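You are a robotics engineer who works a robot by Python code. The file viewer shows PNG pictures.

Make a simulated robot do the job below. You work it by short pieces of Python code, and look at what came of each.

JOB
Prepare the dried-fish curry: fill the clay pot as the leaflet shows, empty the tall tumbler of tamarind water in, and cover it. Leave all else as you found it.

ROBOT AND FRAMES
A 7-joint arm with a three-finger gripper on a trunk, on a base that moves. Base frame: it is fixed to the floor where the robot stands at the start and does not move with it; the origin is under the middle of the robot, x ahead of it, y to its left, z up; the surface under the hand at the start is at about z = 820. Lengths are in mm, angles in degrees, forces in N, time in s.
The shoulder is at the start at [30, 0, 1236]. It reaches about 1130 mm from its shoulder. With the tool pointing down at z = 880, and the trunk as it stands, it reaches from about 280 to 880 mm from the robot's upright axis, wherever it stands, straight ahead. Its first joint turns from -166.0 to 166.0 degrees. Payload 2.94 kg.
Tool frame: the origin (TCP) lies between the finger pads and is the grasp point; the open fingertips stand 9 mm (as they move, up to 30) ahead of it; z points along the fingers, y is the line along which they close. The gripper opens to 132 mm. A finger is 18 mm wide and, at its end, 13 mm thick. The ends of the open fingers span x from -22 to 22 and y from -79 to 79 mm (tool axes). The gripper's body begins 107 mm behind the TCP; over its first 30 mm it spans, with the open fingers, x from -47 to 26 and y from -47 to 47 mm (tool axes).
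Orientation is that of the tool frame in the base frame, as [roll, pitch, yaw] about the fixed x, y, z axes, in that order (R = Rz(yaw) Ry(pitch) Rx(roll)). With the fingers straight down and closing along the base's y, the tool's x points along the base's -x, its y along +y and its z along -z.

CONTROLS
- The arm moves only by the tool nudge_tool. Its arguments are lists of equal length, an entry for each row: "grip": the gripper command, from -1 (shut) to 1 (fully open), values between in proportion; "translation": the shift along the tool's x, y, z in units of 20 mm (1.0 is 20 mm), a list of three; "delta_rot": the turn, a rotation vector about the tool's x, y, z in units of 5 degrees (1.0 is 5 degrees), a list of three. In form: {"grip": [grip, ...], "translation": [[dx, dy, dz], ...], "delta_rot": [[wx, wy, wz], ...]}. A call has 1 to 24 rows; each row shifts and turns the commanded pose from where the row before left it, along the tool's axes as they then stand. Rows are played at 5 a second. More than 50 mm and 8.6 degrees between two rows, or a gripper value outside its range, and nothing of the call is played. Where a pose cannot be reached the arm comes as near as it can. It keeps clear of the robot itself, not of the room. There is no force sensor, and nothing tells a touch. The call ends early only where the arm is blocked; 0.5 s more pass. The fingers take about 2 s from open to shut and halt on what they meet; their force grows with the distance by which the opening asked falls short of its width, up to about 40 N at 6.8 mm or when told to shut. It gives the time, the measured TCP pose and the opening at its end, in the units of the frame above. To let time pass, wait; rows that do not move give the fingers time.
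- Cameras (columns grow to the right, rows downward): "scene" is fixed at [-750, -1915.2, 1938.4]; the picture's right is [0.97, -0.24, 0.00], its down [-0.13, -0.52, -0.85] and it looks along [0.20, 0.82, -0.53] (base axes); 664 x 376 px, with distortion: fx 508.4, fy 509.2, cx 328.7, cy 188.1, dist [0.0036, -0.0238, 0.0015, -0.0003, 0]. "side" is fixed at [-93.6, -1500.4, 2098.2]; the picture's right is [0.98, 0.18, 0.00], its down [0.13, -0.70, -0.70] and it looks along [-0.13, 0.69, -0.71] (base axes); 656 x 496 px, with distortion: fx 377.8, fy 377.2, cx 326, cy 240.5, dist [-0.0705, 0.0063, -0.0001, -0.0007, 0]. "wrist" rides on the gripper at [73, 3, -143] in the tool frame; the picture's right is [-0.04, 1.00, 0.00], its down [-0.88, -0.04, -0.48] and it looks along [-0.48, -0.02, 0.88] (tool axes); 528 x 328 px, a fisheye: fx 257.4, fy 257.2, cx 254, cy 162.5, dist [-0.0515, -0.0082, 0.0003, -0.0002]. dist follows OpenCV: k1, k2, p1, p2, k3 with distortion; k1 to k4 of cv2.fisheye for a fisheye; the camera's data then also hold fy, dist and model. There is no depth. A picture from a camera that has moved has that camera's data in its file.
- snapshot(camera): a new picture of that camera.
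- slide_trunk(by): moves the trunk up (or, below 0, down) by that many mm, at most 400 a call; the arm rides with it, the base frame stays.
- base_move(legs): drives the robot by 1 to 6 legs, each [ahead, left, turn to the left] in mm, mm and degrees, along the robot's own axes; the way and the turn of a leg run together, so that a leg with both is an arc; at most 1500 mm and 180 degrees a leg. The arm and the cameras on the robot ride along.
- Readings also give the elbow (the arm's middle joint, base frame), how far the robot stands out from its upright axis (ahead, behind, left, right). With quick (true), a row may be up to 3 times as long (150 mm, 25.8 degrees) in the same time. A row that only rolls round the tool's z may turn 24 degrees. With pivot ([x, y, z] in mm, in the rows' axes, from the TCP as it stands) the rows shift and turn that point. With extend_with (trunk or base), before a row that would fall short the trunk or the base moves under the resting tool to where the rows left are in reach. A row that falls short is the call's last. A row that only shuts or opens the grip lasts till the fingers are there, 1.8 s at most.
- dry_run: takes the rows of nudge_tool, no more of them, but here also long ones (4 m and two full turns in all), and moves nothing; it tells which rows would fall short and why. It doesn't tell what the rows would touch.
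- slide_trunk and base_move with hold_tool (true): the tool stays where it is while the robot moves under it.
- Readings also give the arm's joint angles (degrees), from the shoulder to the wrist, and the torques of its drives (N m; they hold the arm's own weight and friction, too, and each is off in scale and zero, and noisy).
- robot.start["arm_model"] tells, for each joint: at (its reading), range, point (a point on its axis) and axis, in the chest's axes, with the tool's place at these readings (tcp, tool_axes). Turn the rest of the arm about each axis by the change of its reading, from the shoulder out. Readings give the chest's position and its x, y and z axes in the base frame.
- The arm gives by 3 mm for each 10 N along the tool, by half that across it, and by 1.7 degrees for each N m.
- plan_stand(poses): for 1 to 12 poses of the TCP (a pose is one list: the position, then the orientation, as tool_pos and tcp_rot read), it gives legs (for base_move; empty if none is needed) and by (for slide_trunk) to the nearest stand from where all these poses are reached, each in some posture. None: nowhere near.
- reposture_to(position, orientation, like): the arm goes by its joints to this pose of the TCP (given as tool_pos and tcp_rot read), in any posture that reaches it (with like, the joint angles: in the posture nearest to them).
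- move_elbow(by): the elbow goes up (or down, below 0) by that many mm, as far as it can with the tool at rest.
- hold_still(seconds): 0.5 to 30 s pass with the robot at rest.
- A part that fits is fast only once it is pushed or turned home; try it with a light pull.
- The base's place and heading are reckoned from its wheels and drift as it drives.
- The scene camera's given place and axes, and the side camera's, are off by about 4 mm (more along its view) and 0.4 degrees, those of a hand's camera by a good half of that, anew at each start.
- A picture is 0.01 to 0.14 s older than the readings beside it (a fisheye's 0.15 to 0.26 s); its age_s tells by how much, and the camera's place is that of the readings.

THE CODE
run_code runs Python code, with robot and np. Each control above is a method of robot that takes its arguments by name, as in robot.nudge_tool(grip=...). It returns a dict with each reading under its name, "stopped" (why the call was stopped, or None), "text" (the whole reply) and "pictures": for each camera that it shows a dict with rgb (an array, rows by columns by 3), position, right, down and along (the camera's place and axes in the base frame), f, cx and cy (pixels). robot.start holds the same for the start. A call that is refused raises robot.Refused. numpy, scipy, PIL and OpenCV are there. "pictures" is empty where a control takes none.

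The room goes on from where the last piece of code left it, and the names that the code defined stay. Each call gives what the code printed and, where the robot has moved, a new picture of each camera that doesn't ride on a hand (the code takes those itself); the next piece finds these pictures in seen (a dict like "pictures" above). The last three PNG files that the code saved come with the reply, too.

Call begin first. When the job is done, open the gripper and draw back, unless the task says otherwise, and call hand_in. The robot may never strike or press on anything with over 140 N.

Request:
begin()

```text
The code runs in /workdir/runs/start0.
t: 0.0
tool_pos: [465.5, -31.3, 1016.3]
tcp_rot: [-180.0, -0.2, -179.9]
finger_gap: 131.9
joint angles: [4.3, 5.0, 30.4, 113.4, 0.0, 31.1, -4.3]
joint torques: [1.25, -19.23, -19.87, -7.13, 0.14, -0.01, 0.23]
elbow: [213.0, -15.8, 1615.0]
trunk travel left (down, up): [-300.0, 240.0]
robot x, y, heading: [2.3, 1.5, 0.0]
stands out: [521.0, 270.0, 305.0, 270.0]
chest position: [4.4, 1.1, 1235.3]
chest axes: [[1.0, 0.0, -0.0037], [0.0, 1.0, -0.0007], [0.0037, 0.0007, 1.0]]
at 0 s; pictures: scene, side
```

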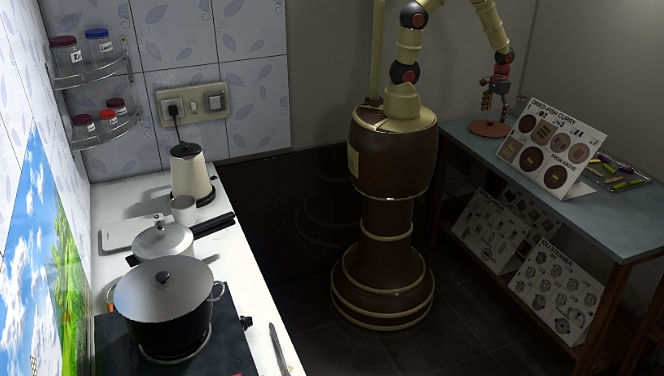

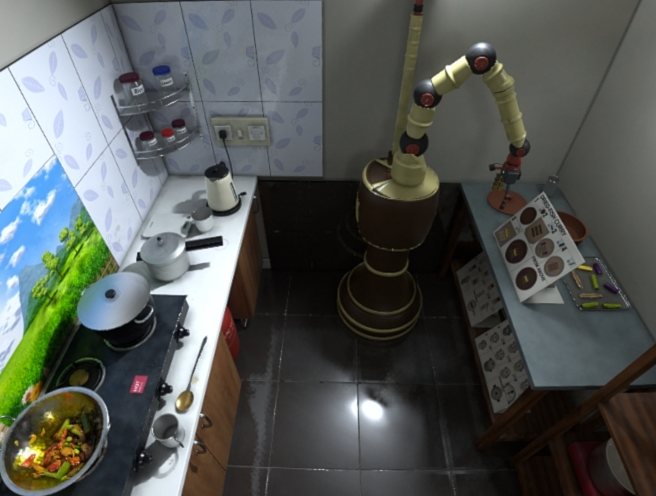

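```python
from PIL import Image
import cv2
print(robot.start.keys())
print(robot.start['arm_model'])
def save(img,name,scale=1,box=None):
    im=Image.fromarray(img)
    if box: im=im.crop(box)
    if scale!=1: im=im.resize((int(im.width*scale),int(im.height*scale)),Image.LANCZOS)
    im.save(name)
r=robot.snapshot(camera='wrist')
print(r['text'])
w=r['pictures']['wrist']
print({k:v for k,v in w.items() if k!='rgb'})
save(w['rgb'],'w.png',2)
p=robot.start['pictures']
save(p['scene']['rgb'],'sc.png',5,(440,50,664,230))
save(p['side']['rgb'],'si.png',5,(456,140,656,330))
```

```text
dict_keys(['stopped', 'text', 't', 'tool_pos', 'tcp_rot', 'finger_gap', 'joint angles', 'joint torques', 'elbow', 'trunk travel left (down, up)', 'robot x, y, heading', 'stands out', 'chest position', 'chest axes', 'pictures', 'arm_model'])
{'at': [4.3, 4.99, 30.35, 113.38, 0.02, 31.13, -4.32], 'range': [[-164.0, 164.0], [-84.0, 118.0], [-26.0, 95.0], [2.0, 147.0], [-164.0, 164.0], [-115.0, 115.0], [-172.0, 172.0]], 'point': [[26.1, -0.8, -176.8], [25.4, -0.9, 1.2], [44.0, -2.5, 224.0], [206.2, -14.9, 382.9], [310.3, -22.6, 292.0], [456.6, -33.4, 52.6], [457.0, -33.3, -17.4]], 'axis': [[0.0037, 0.0007, -1.0], [0.075, 0.9972, 0.001], [0.075, 0.9972, 0.001], [0.075, 0.9972, 0.001], [0.5209, -0.0383, -0.8527], [0.0752, 0.9972, 0.0012], [0.0063, 0.0007, -1.0]], 'slides': [False, False, False, False, False, False, False], 'tcp': [458.3, -33.2, -215.4], 'tool_axes': [[-1.0, -0.0001, -0.0063], [-0.0001, 1.0, 0.0007], [0.0063, 0.0007, -1.0]]}
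taken
{'position': array([ 393.2,  -28.9, 1157.9]), 'right': array([ 0.0431,  0.9991, -0.0023]), 'down': array([ 0.879 , -0.0369,  0.4754]), 'along': array([ 0.4749, -0.0225, -0.8797]), 'f': 257.4, 'cx': 254.0, 'cy': 162.5, 'fy': 257.2, 'dist': array([-0.0515, -0.0082,  0.0003, -0.0002]), 'model': 'fisheye', 'age_s': 0.181}
at 0 s; pictures: w.png, sc.png, si.png
```

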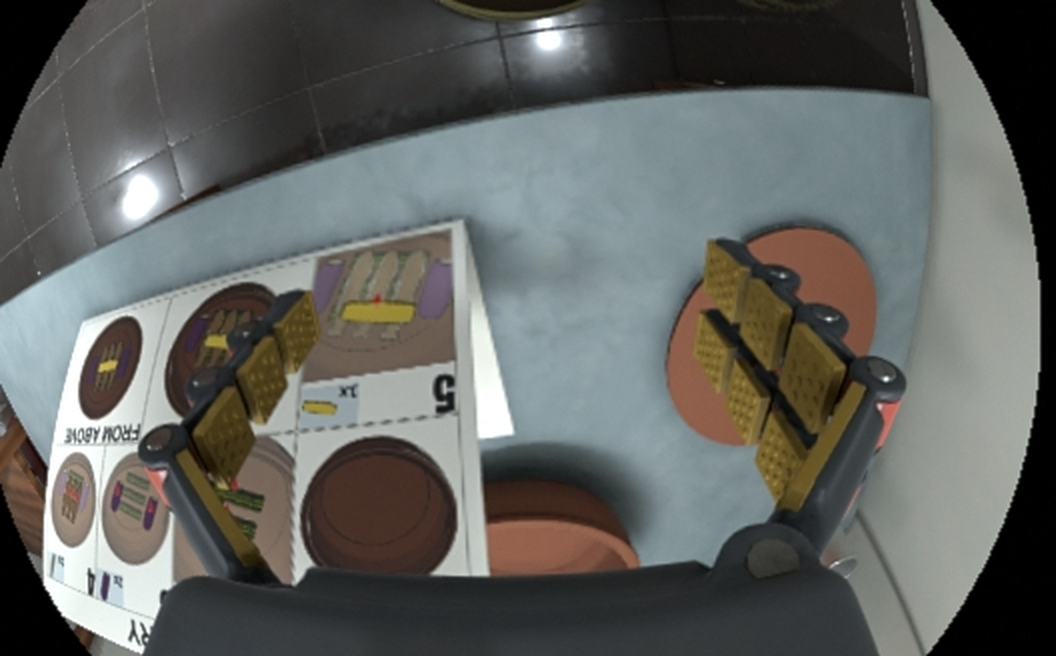

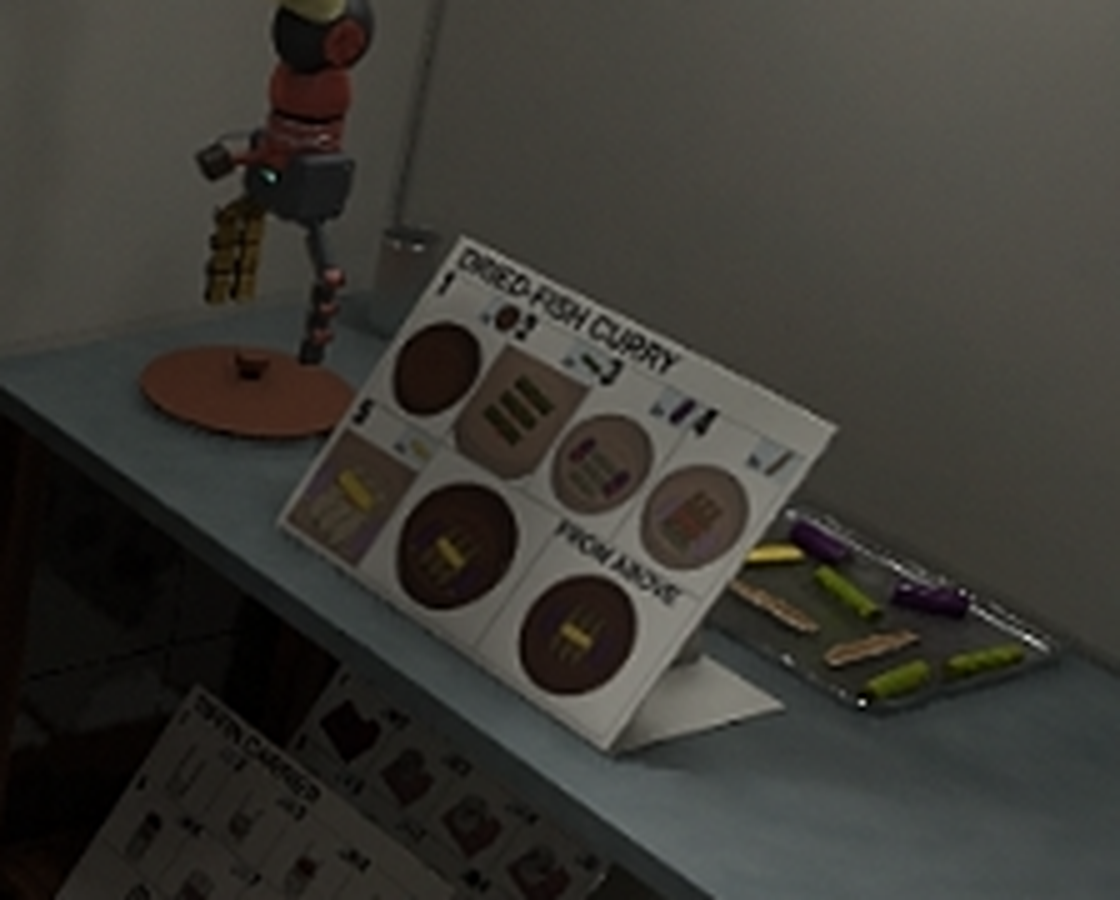

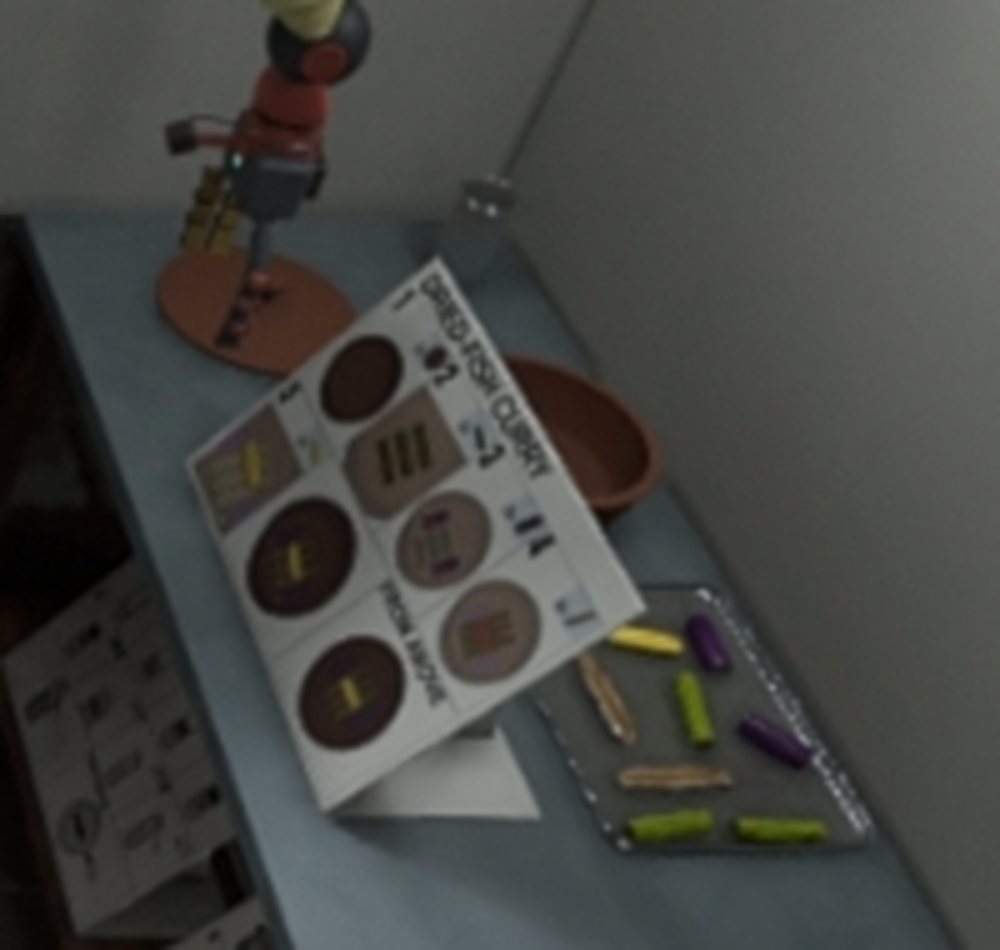

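```python
from scipy.spatial.transform import Rotation as Rot
import time, pickle
print({k:v for k,v in p['scene'].items() if k!='rgb'})
def KD(c):
    K=np.array([[c['f'],0,c['cx']],[0,c.get('fy',c['f']),c['cy']],[0,0,1.]])
    return K,np.array(c.get('dist',[0,0,0,0,0]),float)
def Rc(c): return np.array([c['right'],c['down'],c['along']],float)
def ray(c,uv):
    K,D=KD(c); pt=np.array(uv,float).reshape(-1,1,2)
    if c.get('model')=='fisheye':
        x=(pt[:,0,0]-K[0,2])/K[0,0]; y=(pt[:,0,1]-K[1,2])/K[1,1]
        td=np.hypot(x,y); t=td.copy()
        for i in range(20):
            f=t*(1+D[0]*t**2+D[1]*t**4+D[2]*t**6+D[3]*t**8)-td
            df=1+3*D[0]*t**2+5*D[1]*t**4+7*D[2]*t**6+9*D[3]*t**8
            t=t-f/df
        s=np.sin(t)/np.maximum(td,1e-9)
        d=np.c_[x*s,y*s,np.cos(t)]
    else:
        n=cv2.undistortPoints(pt,K,D).reshape(-1,2)
        d=np.c_[n,np.ones(len(n))]
    d=d@Rc(c); d/=np.linalg.norm(d,axis=1)[:,None]
    return d[0] if np.ndim(uv)==1 else d
def proj(c,P):
    K,D=KD(c); one=np.ndim(P)==1
    q=(np.array(P,float).reshape(-1,3)-c['position'])@Rc(c).T
    if c.get('model')=='fisheye':
        r=np.hypot(q[:,0],q[:,1]); t=np.arctan2(r,q[:,2])
        td=t*(1+D[0]*t**2+D[1]*t**4+D[2]*t**6+D[3]*t**8)
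        s=td/np.maximum(r,1e-9)
        uv=np.c_[K[0,0]*q[:,0]*s+K[0,2],K[1,1]*q[:,1]*s+K[1,2]]
    else:
        uv=cv2.projectPoints(q.reshape(-1,1,3),np.zeros(3),np.zeros(3),K,D)[0].reshape(-1,2)
    return uv[0] if one else uv
def onz(c,uv,z):
    d=ray(c,uv); o=np.array(c['position'],float)
    if d.ndim==1: return o+d*(z-o[2])/d[2]
    return o+d*((z-o[2])/d[:,2])[:,None]
def tri(obs):
    A=np.zeros((3,3));b=np.zeros(3)
    for c,uv in obs:
        d=ray(c,uv);M=np.eye(3)-np.outer(d,d);A+=M;b+=M@c['position']
    P=np.linalg.solve(A,b)
    return P,[float(np.round(np.linalg.norm(proj(c,P)-uv),1)) for c,uv in obs]
np.set_printoptions(precision=1,suppress=True)
sc=p['scene'];si=p['side']
S=lambda x,y:(440+x/5-.5,50+y/5-.5)
I=lambda x,y:(456+x/5-.5,140+y/5-.5)
for n,a,b in [('TL',(462,236),(438,258)),('TR',(838,428),(646,608)),('BR',(610,752),(325,812)),('BL',(277,525),(186,460)),('foot',(785,708),(540,817)),('tumb',(410,238),(488,190)),('traycorner',(862,706),(622,848)),('tray2',(1060,650),(870,835))]:
    print(n,tri([(sc,S(*a)),(si,I(*b))]))
print(onz(w,(465/2,219/2),820), onz(w,(930/2,97/2),820),onz(w,(512/2,435/2),820))
print(onz(sc,S(250,392),825))
```

```text
{'position': array([ -750. , -1915.2,  1938.4]), 'right': array([ 0.9711, -0.2386,  0.    ]), 'down': array([-0.1271, -0.5174, -0.8463]), 'along': array([ 0.2019,  0.8218, -0.5328]), 'f': 508.4, 'cx': 328.7, 'cy': 188.1, 'fy': 509.2, 'dist': array([ 0.0036, -0.0238,  0.0015, -0.0003,  0.    ]), 'model': 'radial', 'age_s': 0.043}
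TL (array([ 614.7,  -72.3, 1095.8]), [3.4, 3.4])
TR (array([ 688.9, -463.8, 1085. ]), [3.9, 4.0])
BR (array([ 541.7, -489.5,  829.5]), [4.0, 3.9])
BL (array([474.3, -85.8, 834.1]), [3.9, 3.7])
foot (array([ 728.2, -459.1,  823.5]), [4.0, 3.9])
tumb (array([799.2, 263.6, 949.5]), [4.1, 4.0])
traycorner (array([ 788.8, -478.6,  825.8]), [3.2, 3.2])
tray2 (array([1014.2, -436.1,  826.1]), [4.8, 4.9])
[492.1 -63.3 820. ] [364.6 340.6 820. ] [683.4 -38.8 820. ]
[599.5 163.5 825. ]
at 0 s; pictures: none, as the robot has not moved
```

```python
for uv in [(0,305),(250,180),(500,110),(750,88),(925,97)]:
    print(onz(w,(uv[0]/2,uv[1]/2),820))
ST={'r':robot.start,'grip':1.0}
def Rof(rpy): return Rot.from_euler('xyz',rpy,degrees=True).as_matrix()
def rpy(R): return Rot.from_matrix(R).as_euler('xyz',degrees=True)
def upd(r):
    if 'tool_pos' in r: ST['r']=r
    return r
def pose():
    r=ST['r']; return np.array(r['tool_pos'],float),Rof(r['tcp_rot'])
def rows_to(P0,R0,P1,R1,step=30,astep=7):
    rv=Rot.from_matrix(R0.T@R1).as_rotvec()
    n=int(max(1,np.ceil(np.linalg.norm(P1-P0)/step),np.ceil(np.degrees(np.linalg.norm(rv))/astep)))
    T=[];W=[];R=R0
    for i in range(n):
        T.append((R.T@((P1-P0)/n)/20).tolist()); W.append((np.degrees(rv)/n/5).tolist())
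        R=R@Rot.from_rotvec(rv/n).as_matrix()
    return T,W
def show(r=None):
    r=r or ST['r']
    print('t',r['t'],'pos',r['tool_pos'],'rot',r['tcp_rot'],'gap',r['finger_gap'],'J',r['joint angles'],'stop',r['stopped'])
def play(T,W,G,**kw):
    for i in range(0,len(T),24):
        r=upd(robot.nudge_tool(grip=G[i:i+24],translation=T[i:i+24],delta_rot=W[i:i+24],**kw))
        if r['stopped']:
            print('STOPPED',r['text']); return r
    return r
def path_rows(wps,step=30,astep=7):
    P0,R0=pose();T=[];W=[]
    for P1,R1 in wps:
        P1=P0 if P1 is None else np.array(P1,float); R1=R0 if R1 is None else R1
        t,w_=rows_to(P0,R0,P1,R1,step,astep);T+=t;W+=w_;P0,R0=P1,R1
    return T,W
def go(P=None,R=None,step=30,astep=7,quiet=False,**kw):
    T,W=path_rows([(P,R)],step,astep)
    r=play(T,W,[ST['grip']]*len(T),**kw)
    if not quiet: show(r)
    return r
def dry(wps):
    T,W=path_rows(wps,300,40)
    r=robot.dry_run(grip=[ST['grip']]*len(T),translation=T,delta_rot=W)
    print(r['text']); return r
def grip(g,n=1):
    ST['grip']=float(g)
    r=play([[0,0,0]]*n,[[0,0,0]]*n,[float(g)]*n); show(r); return r
PICS={}
def snap(name,cam='wrist',scale=2,rot=False):
    r=robot.snapshot(camera=cam); c=r['pictures'][cam]; PICS[name]=c
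    c['tool']=pose()
    save(c['rgb'][::-1,::-1].copy() if rot else c['rgb'],name+'.png',scale); return c
def Rdown(yaw=0,tilt=0):
    # fingers down, tilt>0 leans fingertips outwards along heading yaw
    return Rot.from_euler('z',yaw,degrees=True).as_matrix()@Rot.from_euler('y',-tilt,degrees=True).as_matrix()@np.diag([-1.,1,-1])
go([465,-31,1200],Rdown())
dry([([560,-31,1230],Rdown(0,15))])
snap('a1')
```

```text
[ 518.3 -698.   820. ]
[ 446.8 -221.4  820. ]
[417.8 -35.9 820. ]
[395.2 138.8 820. ]
[366.5 332.6 820. ]
t 2.6 pos [463.2, -31.7, 1200.4] rot [-179.9, 0.2, -179.9] gap 131.9 J [4.5, -6.4, 18.9, 111.5, -0.1, 55.6, -4.5] stop None
every row is in reach
at 3 s; pictures: scene, side, a1.png
```

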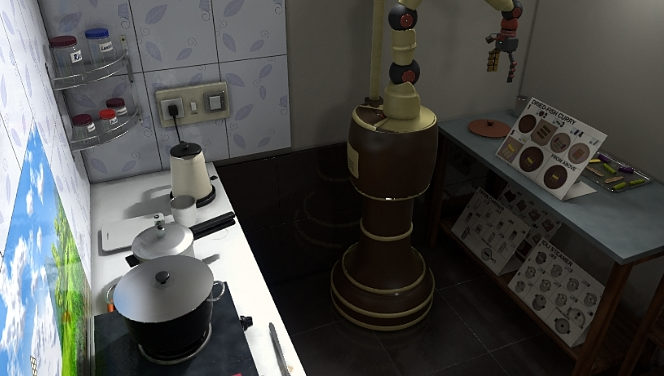

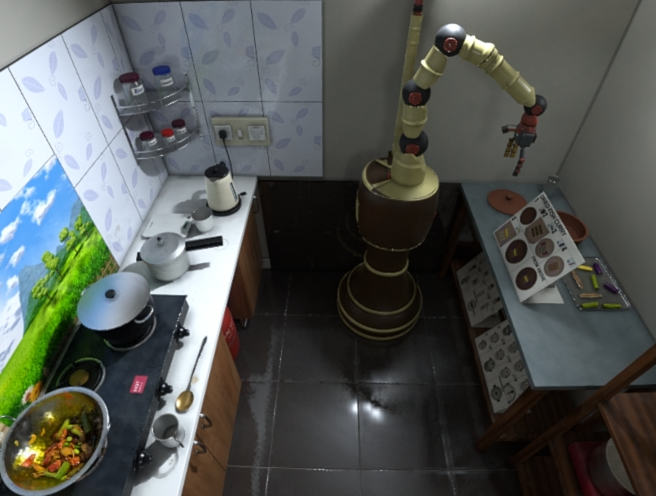

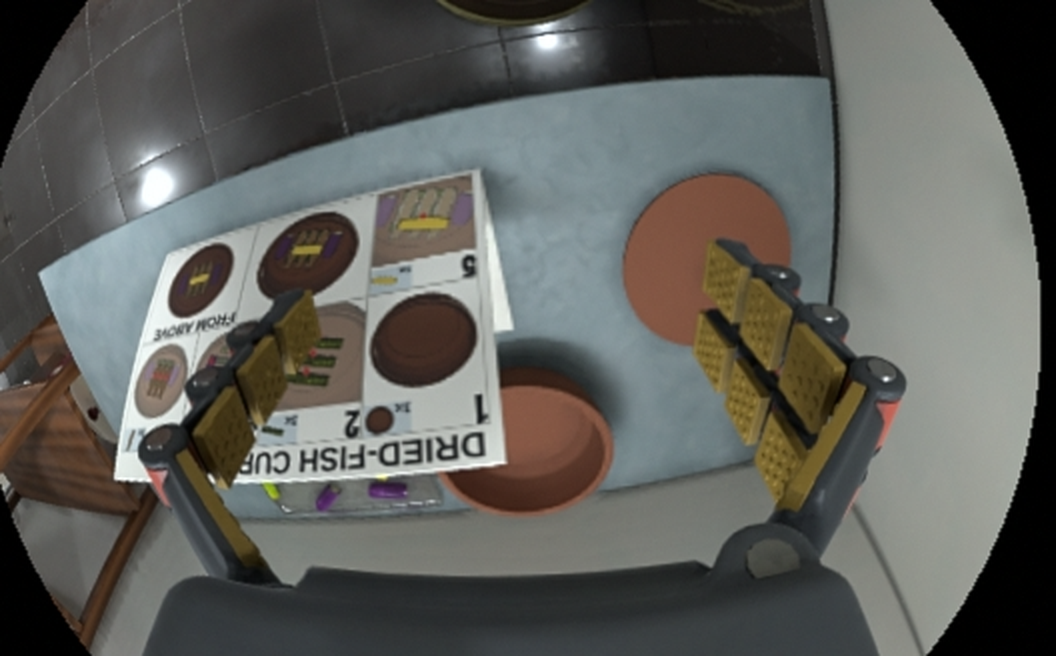

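```python
a1=PICS['a1']
BL=tri([(w,(465/2,219/2)),(a1,(480/2,169/2)),(sc,S(277,525)),(si,I(186,460))]);print(BL)
BR=tri([(w,(82/2,323/2)),(a1,(165/2,252/2)),(sc,S(610,752)),(si,I(325,812))]);print(BR)
TL=tri([(a1,(506/2,464/2)),(sc,S(462,236)),(si,I(438,258))]);print(TL)
TR=tri([(a1,(114/2,480/2)),(sc,S(838,428)),(si,I(646,608))]);print(TR)
BL,BR,TL,TR=BL[0],BR[0],TL[0],TR[0]
ex=(BR-BL+TR-TL);ex/=np.linalg.norm(ex); ey=(TL-BL+TR-BR);ey/=np.linalg.norm(ey); nn=np.cross(ex,ey);print(ex*100,ey*100,nn*100)
CAM=np.array([73,3,-143.])
def tcp_for_cam(C,R): return np.array(C)-R@CAM
R=Rdown(9,40)
def leaf(u,v): return BL+(BR-BL)*u+(TL-BL)*v
for u,v in [(0.25,0.65),(0.75,0.65),(0.75,0.3),(0.25,0.3)]:
    d=R@np.array([-0.3,0,0.95]); C=leaf(u,v)-d*260; P=tcp_for_cam(C,R); print(P,(P-BL)@nn)
    dry([(P,R)])
```

```text
(array([489.7, -62.4, 817.4]), [2.3, 1.3, 3.7, 4.2])
(array([ 548.6, -481.9,  822.6]), [1.9, 0.6, 4.0, 4.1])
(array([ 635.4,  -41.7, 1080.8]), [4.7, 3.6, 3.9])
(array([ 696.6, -456.5, 1081. ]), [1.9, 3.9, 4.3])
[ 14.2 -99.    0.6] [48.9  7.7 86.9] [-86.  -12.1  49.5]
[ 529.8 -167.9 1066.4] 101.45586015516463
every row is in reach
[ 559.3 -377.6 1069. ] 102.70509597299822
every row is in reach
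[ 508.2 -384.8  976.7] 101.83063090051469
every row is in reach
[ 478.8 -175.1  974.2] 100.58139508268113
every row is in reach
at 3 s; pictures: scene, side
```

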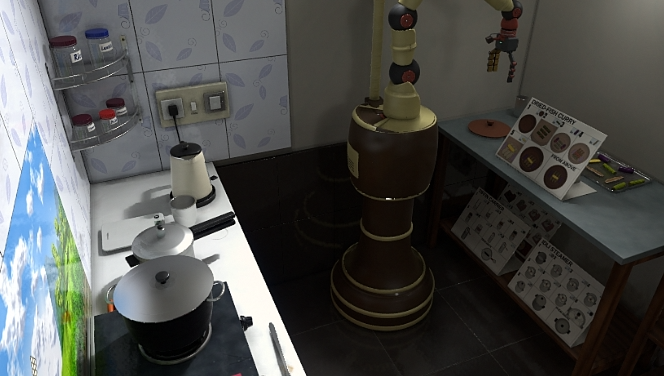

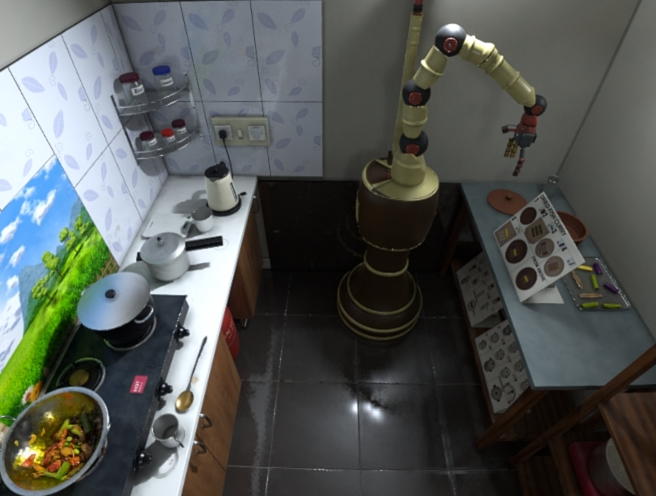

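```python
def rect(c,O,ex,ey,W,H,s):
    xs,ys=np.meshgrid(np.arange(int(W*s))/s,np.arange(int(H*s))/s)
    P=O+xs.reshape(-1,1)*ex+ys.reshape(-1,1)*ey
    uv=proj(c,P).astype(np.float32).reshape(xs.shape+(2,))
    return cv2.remap(c['rgb'],uv[...,0],uv[...,1],cv2.INTER_CUBIC)
R=Rdown(8,40)
def look(u,v,name,dist=230,Wd=260,Hd=190):
    d=R@np.array([-0.35,0,0.937]); C=leaf(u,v)-d*dist; P=tcp_for_cam(C,R)
    go(P,R); robot.hold_still(seconds=0.5)
    c=robot.snapshot(camera='wrist')['pictures']['wrist'];PICS[name]=c
    save(rect(c,leaf(u,v)-ex*Wd/2+ey*Hd/2,ex,-ey,Wd,Hd,4.5),name+'.png')
go([480,-150,1180],R)
look(0.3,0.66,'L1')
look(0.62,0.66,'L2')
look(0.85,0.66,'L3')
```

```text
t 4.9 pos [480.0, -149.1, 1179.4] rot [179.7, 39.9, -172.4] gap 131.9 J [32.1, -28.3, 44.3, 116.7, 61.4, 28.2, -90.8] stop None
t 7.2 pos [552.9, -187.8, 1042.2] rot [-179.6, 40.1, -171.9] gap 131.9 J [31.1, -18.4, 68.8, 93.1, 83.0, 24.0, -114.2] stop None
t 9.3 pos [570.8, -316.8, 1045.9] rot [179.9, 40.0, -171.8] gap 131.9 J [42.9, -2.1, 61.0, 81.2, 70.4, 32.3, -110.6] stop None
t 11.8 pos [584.7, -417.4, 1047.1] rot [179.9, 40.0, -171.9] gap 131.9 J [49.1, 10.4, 54.2, 70.7, 61.9, 37.9, -105.9] stop None
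at 12 s; pictures: scene, side, L1.png, L2.png, L3.png
```

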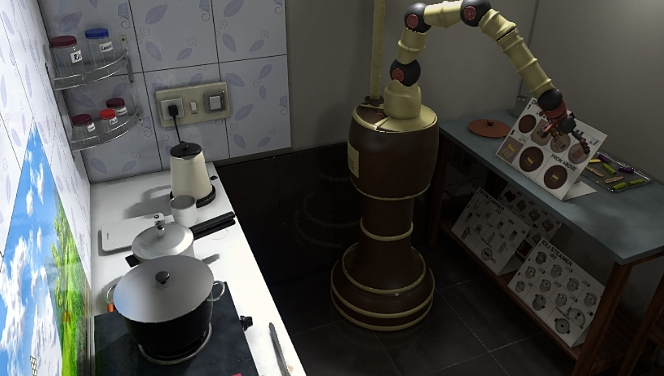

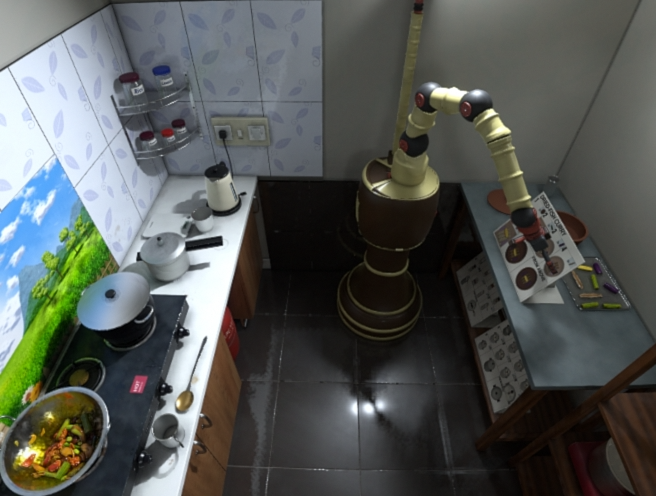

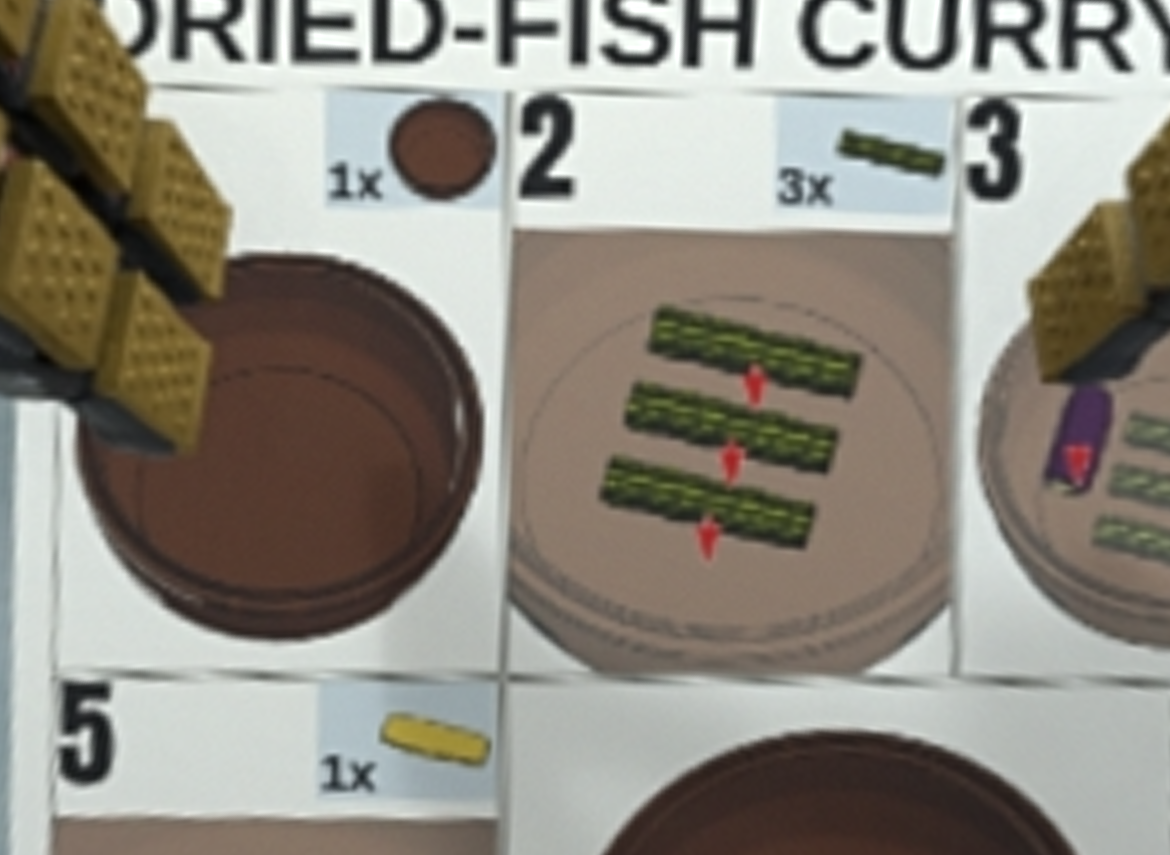

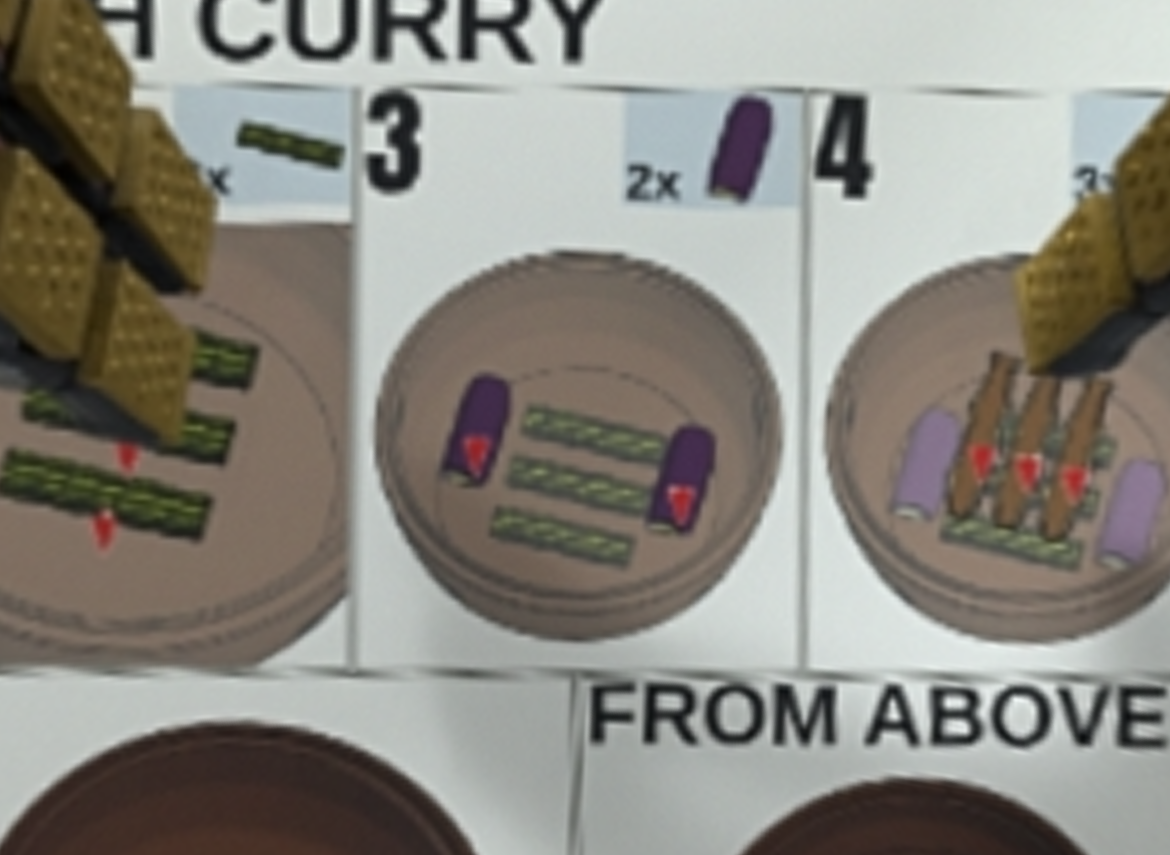

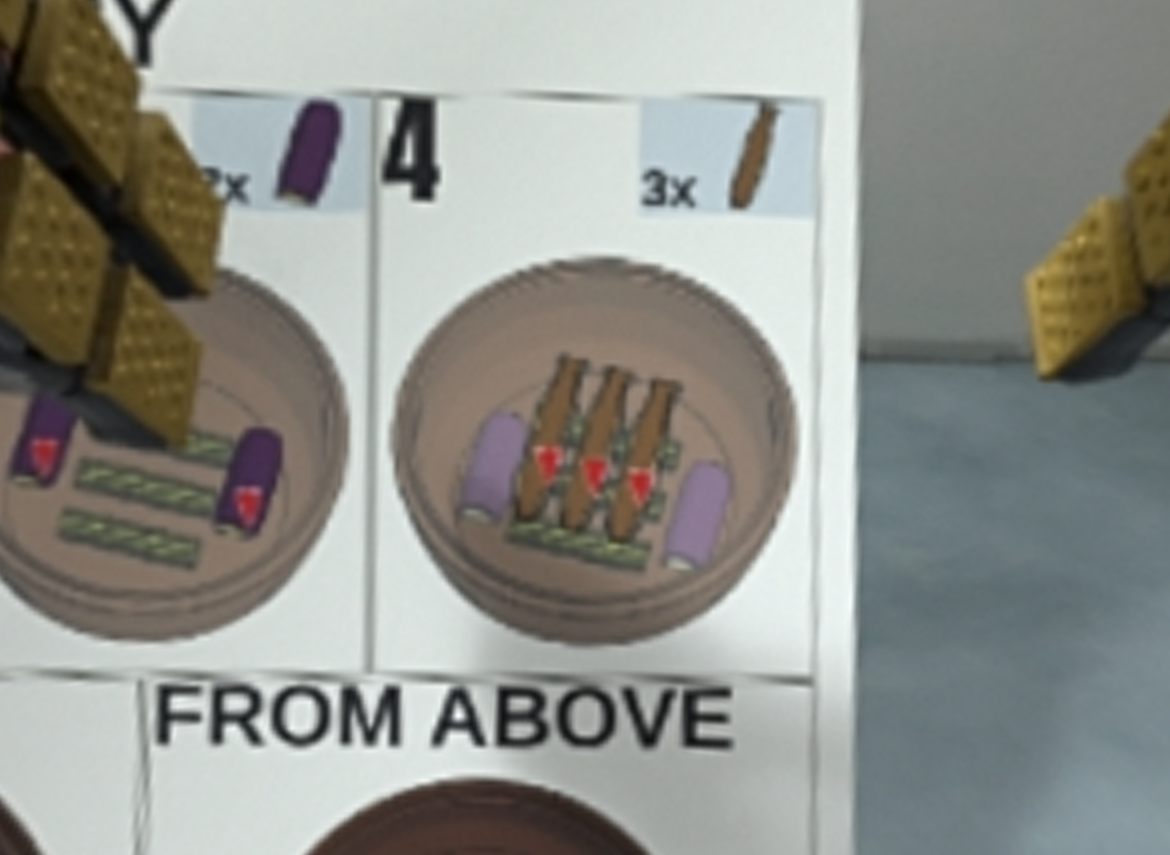

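```python
look(0.8,0.24,'L4',dist=215,Wd=200,Hd=170)
look(0.48,0.24,'L5',dist=215,Wd=200,Hd=170)
look(0.15,0.24,'L6',dist=215,Wd=200,Hd=170)
```

```text
t 13.8 pos [534.0, -401.2, 926.6] rot [179.8, 40.0, -172.2] gap 131.9 J [52.0, 11.9, 68.0, 66.7, 75.0, 35.2, -124.6] stop None
t 16.5 pos [514.7, -265.7, 928.5] rot [179.7, 39.8, -172.3] gap 131.9 J [43.0, -7.4, 82.5, 77.5, 91.0, 30.0, -134.3] stop None
t 19.2 pos [495.3, -128.3, 923.2] rot [-179.6, 40.3, -171.6] gap 131.9 J [27.7, -24.8, 95.2, 87.0, 117.6, 25.1, -148.9] stop None
at 20 s; pictures: scene, side, L4.png, L5.png, L6.png
```

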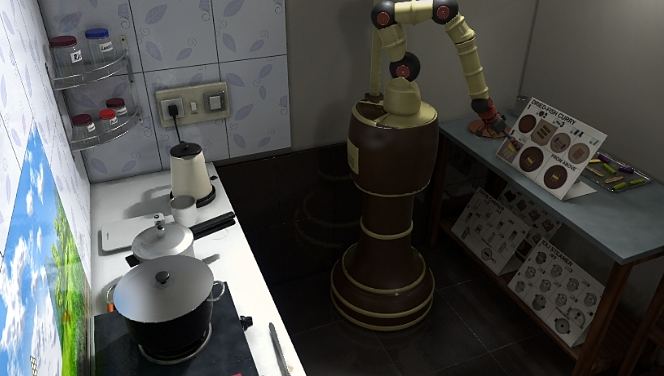

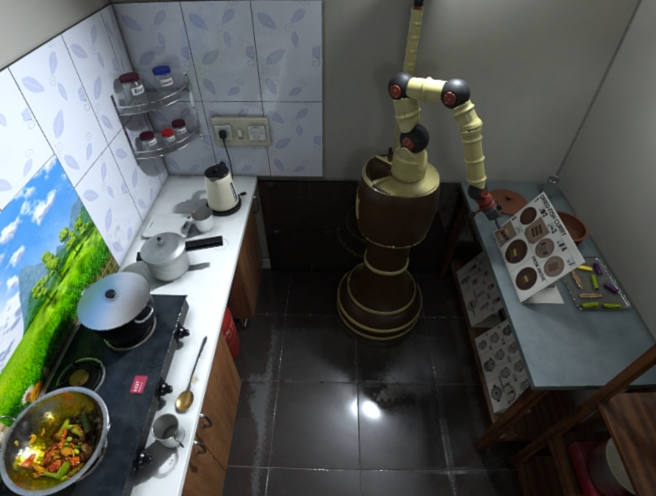

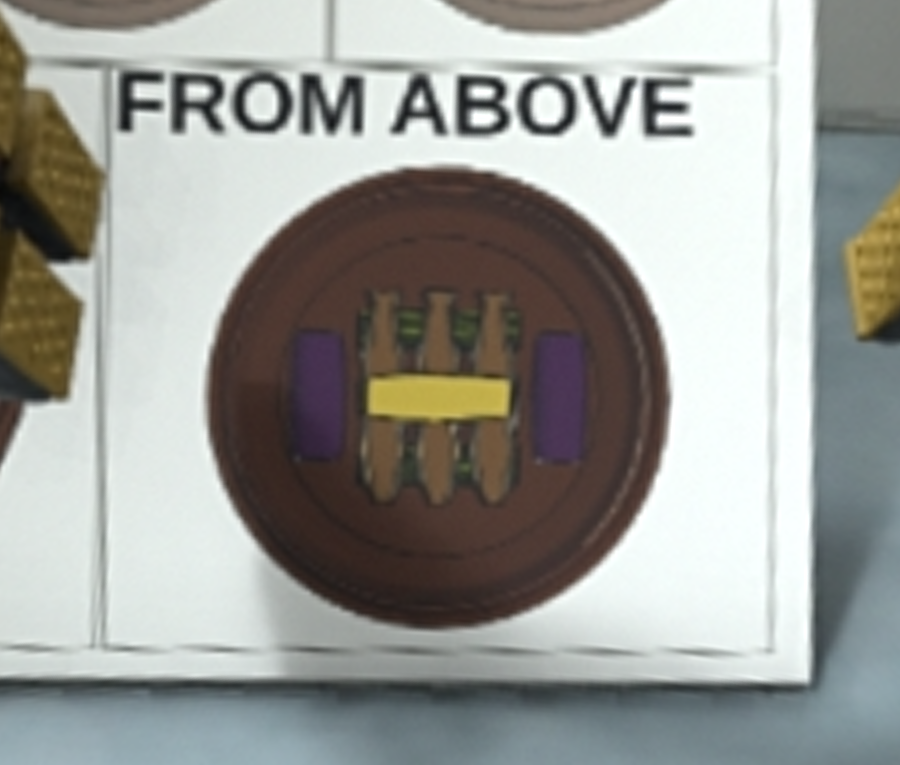

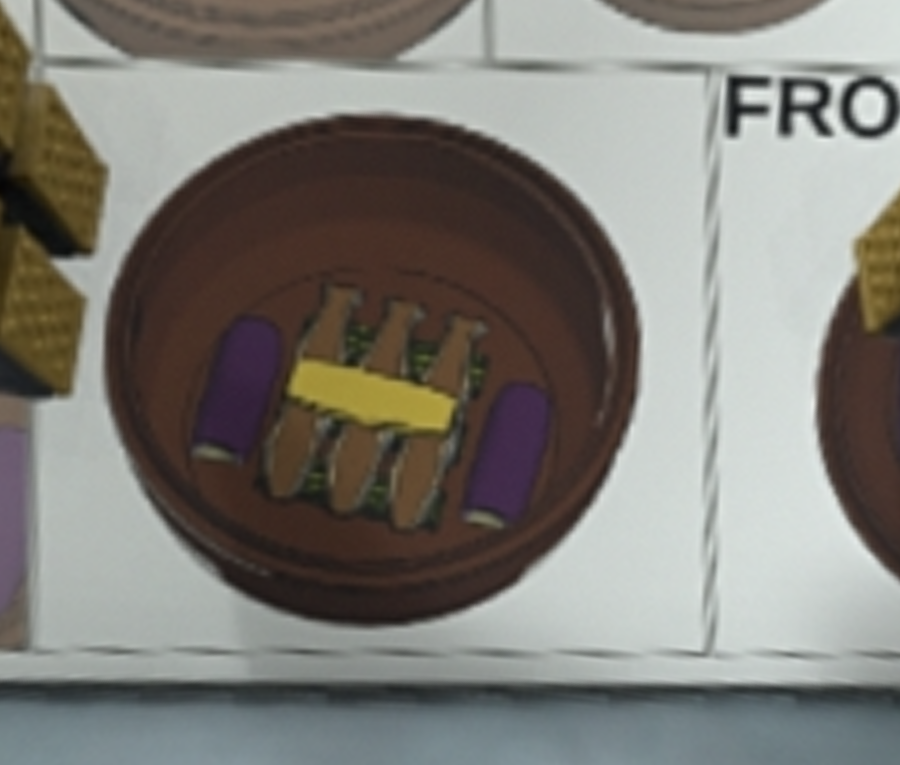

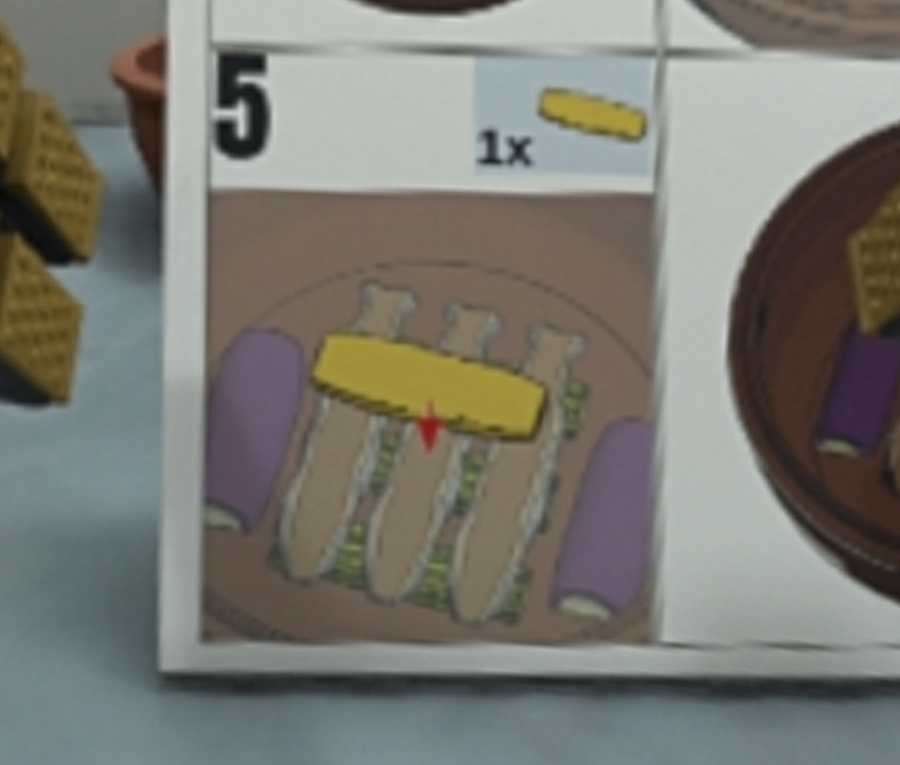

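```python
go([500,-150,1100],Rdown(8,40))
go([560,-150,1280],Rdown(0,20))
dry([([760,-150,1250],Rdown(-10,20))])
go([760,-150,1250],Rdown(-10,20))
robot.hold_still(seconds=0.5)
snap('b1')
```

```text
t 21.4 pos [497.8, -151.2, 1099.1] rot [-179.5, 39.9, -171.7] gap 131.9 J [30.6, -22.5, 57.2, 111.0, 87.8, 23.5, -119.3] stop None
t 23.2 pos [562.6, -151.5, 1281.0] rot [179.7, 19.8, 179.9] gap 131.9 J [19.3, 1.5, 6.8, 110.1, 9.9, 43.3, -25.3] stop None
every row is in reach
t 25.8 pos [761.7, -149.2, 1250.2] rot [179.9, 19.9, 169.9] gap 131.9 J [11.9, 26.3, 4.0, 81.4, 0.9, 48.1, -2.3] stop None
at 26 s; pictures: scene, side, b1.png
```

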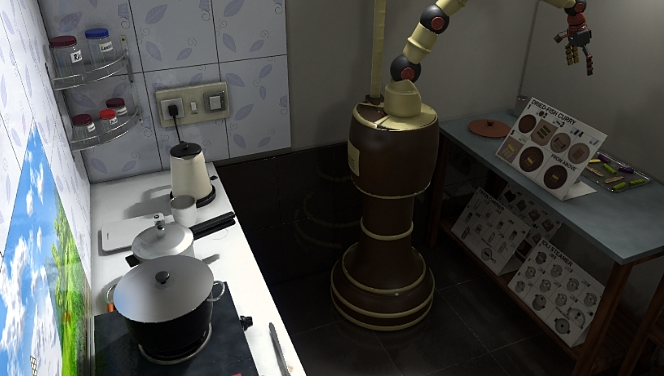

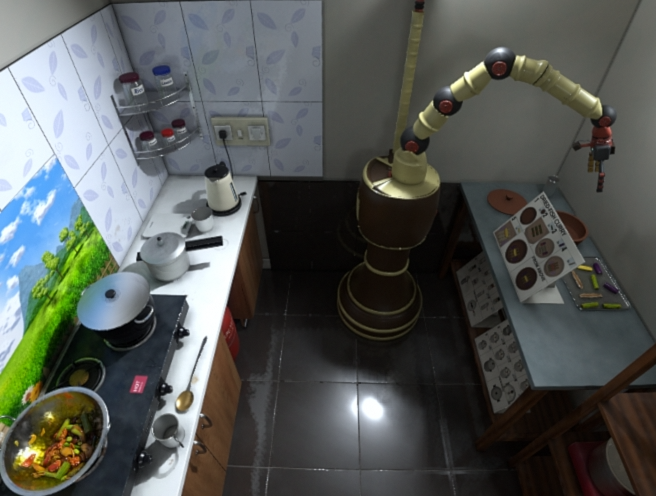

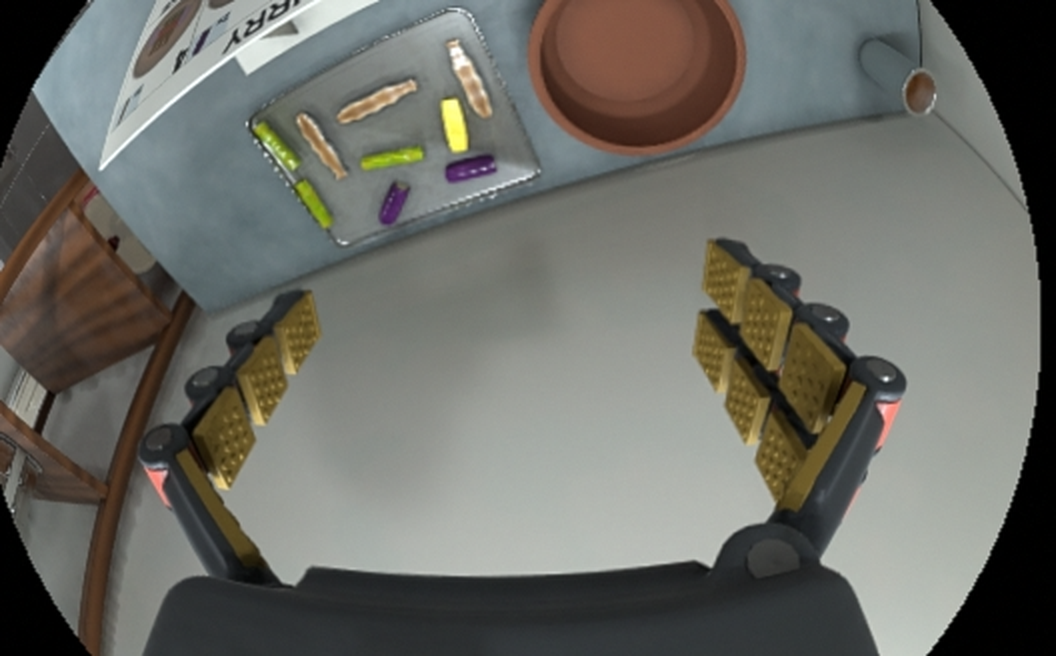

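```python
def top(c,x0,x1,y0,y1,z,s,name,grid=50):
    # top view: up=+x, left=+y
    im=rect(c,np.array([x1,y1,z],float),np.array([0,-1.,0]),np.array([-1.,0,0]),y1-y0,x1-x0,s).copy()
    if grid:
        for x in np.arange(np.ceil(x0/grid)*grid,x1,grid):
            v=int((x1-x)*s); cv2.line(im,(0,v),(12,v),(255,255,0),1); cv2.putText(im,str(int(x)),(14,v+4),0,0.4,(255,255,0),1)
            for y in np.arange(np.ceil(y0/grid)*grid,y1,grid):
                cv2.drawMarker(im,(int((y1-y)*s),v),(0,255,255),0,7,1)
        for y in np.arange(np.ceil(y0/grid)*grid,y1,grid):
            u=int((y1-y)*s); cv2.line(im,(u,0),(u,12),(255,255,0),1); cv2.putText(im,str(int(y)),(u-14,26),0,0.4,(255,255,0),1)
    if name: Image.fromarray(im).save(name+'.png')
    return im
dry([([780,-150,1230],Rdown(-10,-5))])
go([780,-150,1230],Rdown(-10,-5))
robot.hold_still(seconds=0.5)
c=snap('b2')
top(c,450,1100,-600,420,822,1.2,'t2');
```

```text
every row is in reach
t 27.7 pos [777.9, -152.4, 1230.3] rot [179.9, -4.9, 169.9] gap 131.9 J [11.5, 50.1, -4.2, 50.7, -0.1, 87.9, -1.4] stop None
at 28 s; pictures: scene, side, b2.png, t2.png
```

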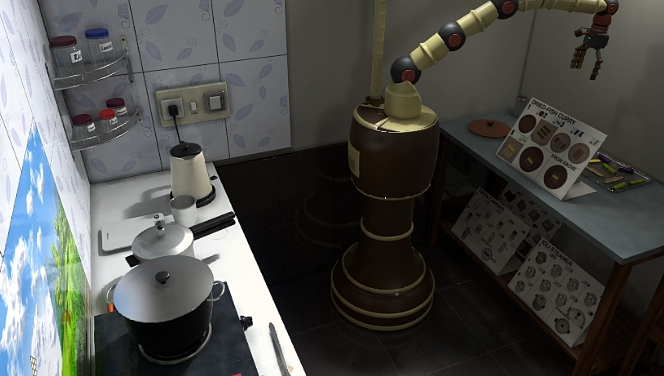

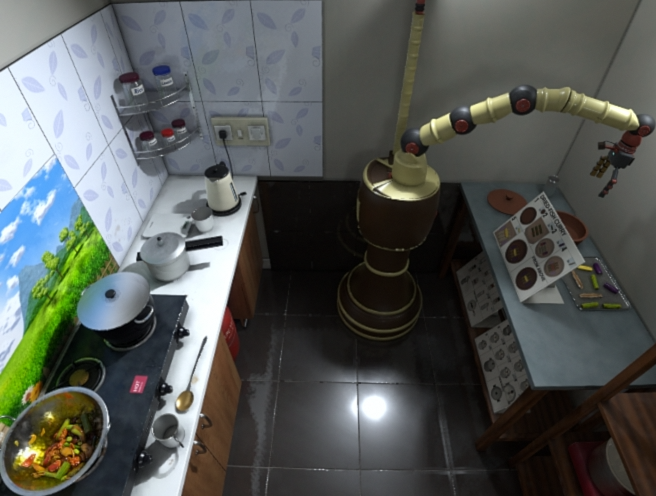

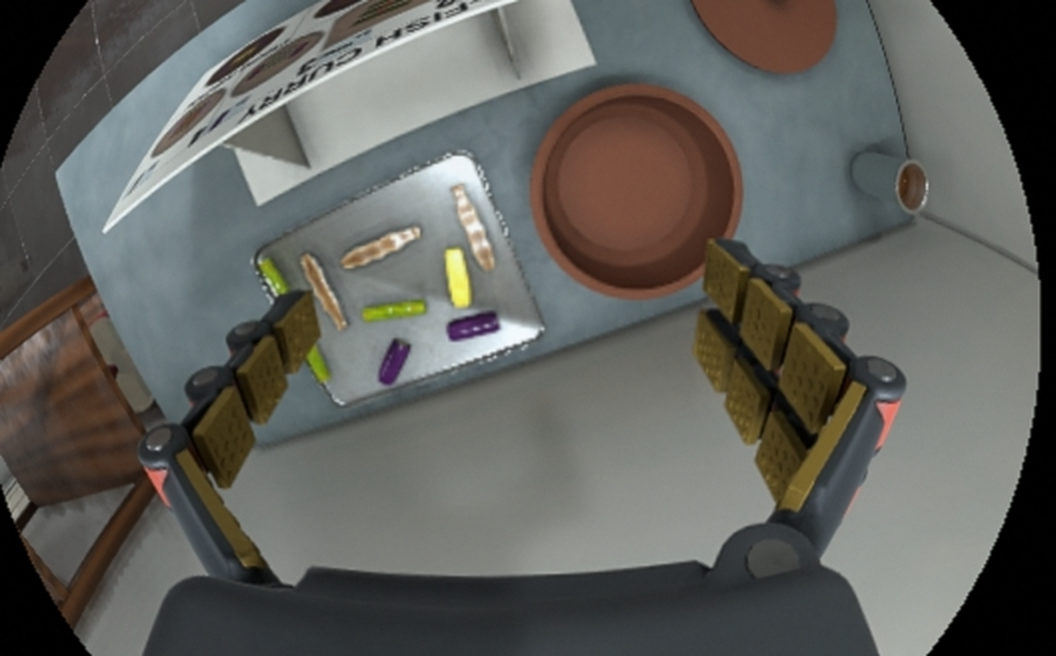

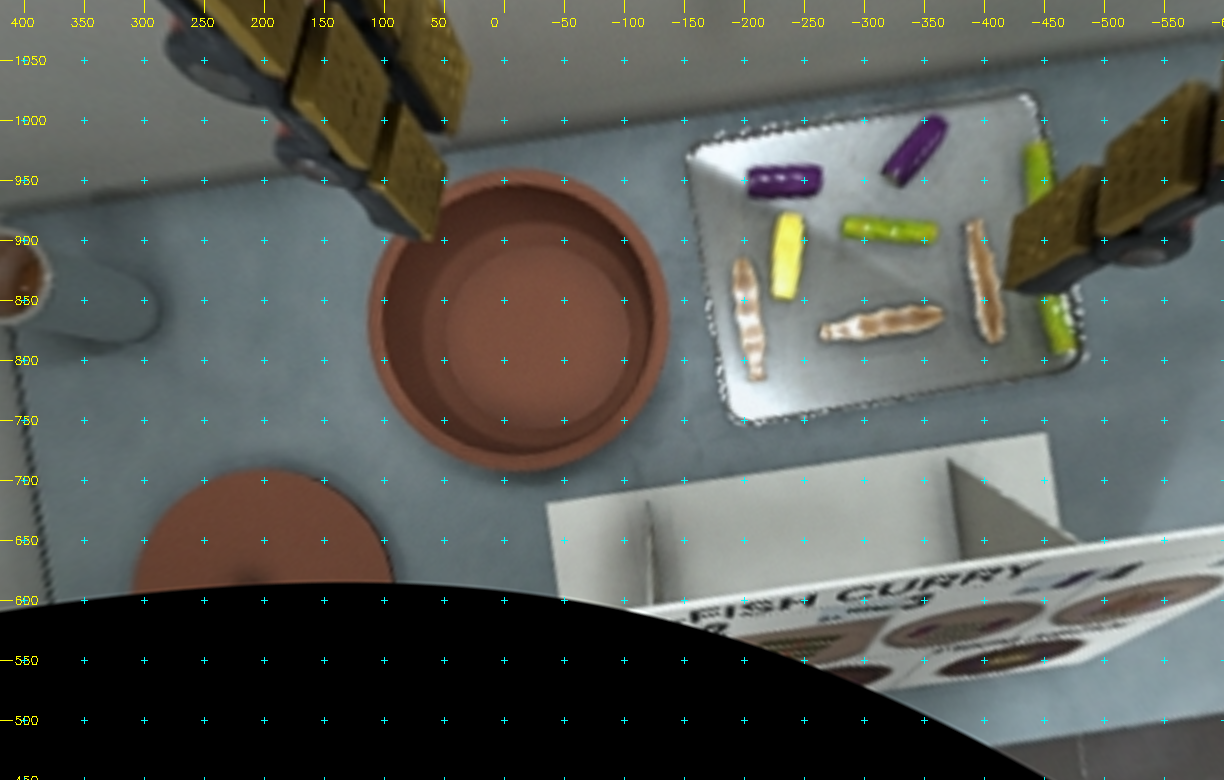

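```python
print('floor/wall',onz(si,(300,270),0),onz(si,(440,270),0))
print('legs',onz(si,(480,447),0),onz(sc,(431,248),0),onz(sc,(577,372),0))
go([600,-60,1250],Rdown(0,5))
r=upd(robot.base_move(legs=[[60,-230,0],[72,-85,0]]));print(r['text'])
```

```text
floor/wall [-601.5  207.7    0. ] [402.5 391.5   0. ]
legs [ 588.7 -798.4    0. ] [422.1 270.8   0. ] [ 708.9 -716.7    0. ]
t 30.9 pos [597.0, -57.8, 1249.5] rot [-179.9, 5.0, -179.8] gap 131.9 J [6.2, 10.6, 7.5, 97.2, 0.6, 59.5, -6.7] stop None
t: 34.0
tool_pos: [733.0, -374.4, 1249.5]
tcp_rot: [-180.0, 4.9, -179.7]
finger_gap: 131.9
joint angles: [6.2, 10.6, 7.5, 97.2, 0.6, 59.6, -6.6]
joint torques: [1.65, -22.88, -21.18, -11.28, 0.2, -0.4, 0.05]
elbow: [314.7, -330.7, 1659.0]
trunk travel left (down, up): [-303.0, 237.0]
robot x, y, heading: [129.6, -317.4, 0.3]
stands out: [635.0, 299.0, 303.0, 270.0]
chest position: [141.0, -317.2, 1237.2]
chest axes: [[1.0, 0.0007, -0.0051], [-0.0007, 1.0, 0.0], [0.0051, 0.0, 1.0]]
at 34 s; pictures: scene, side
```

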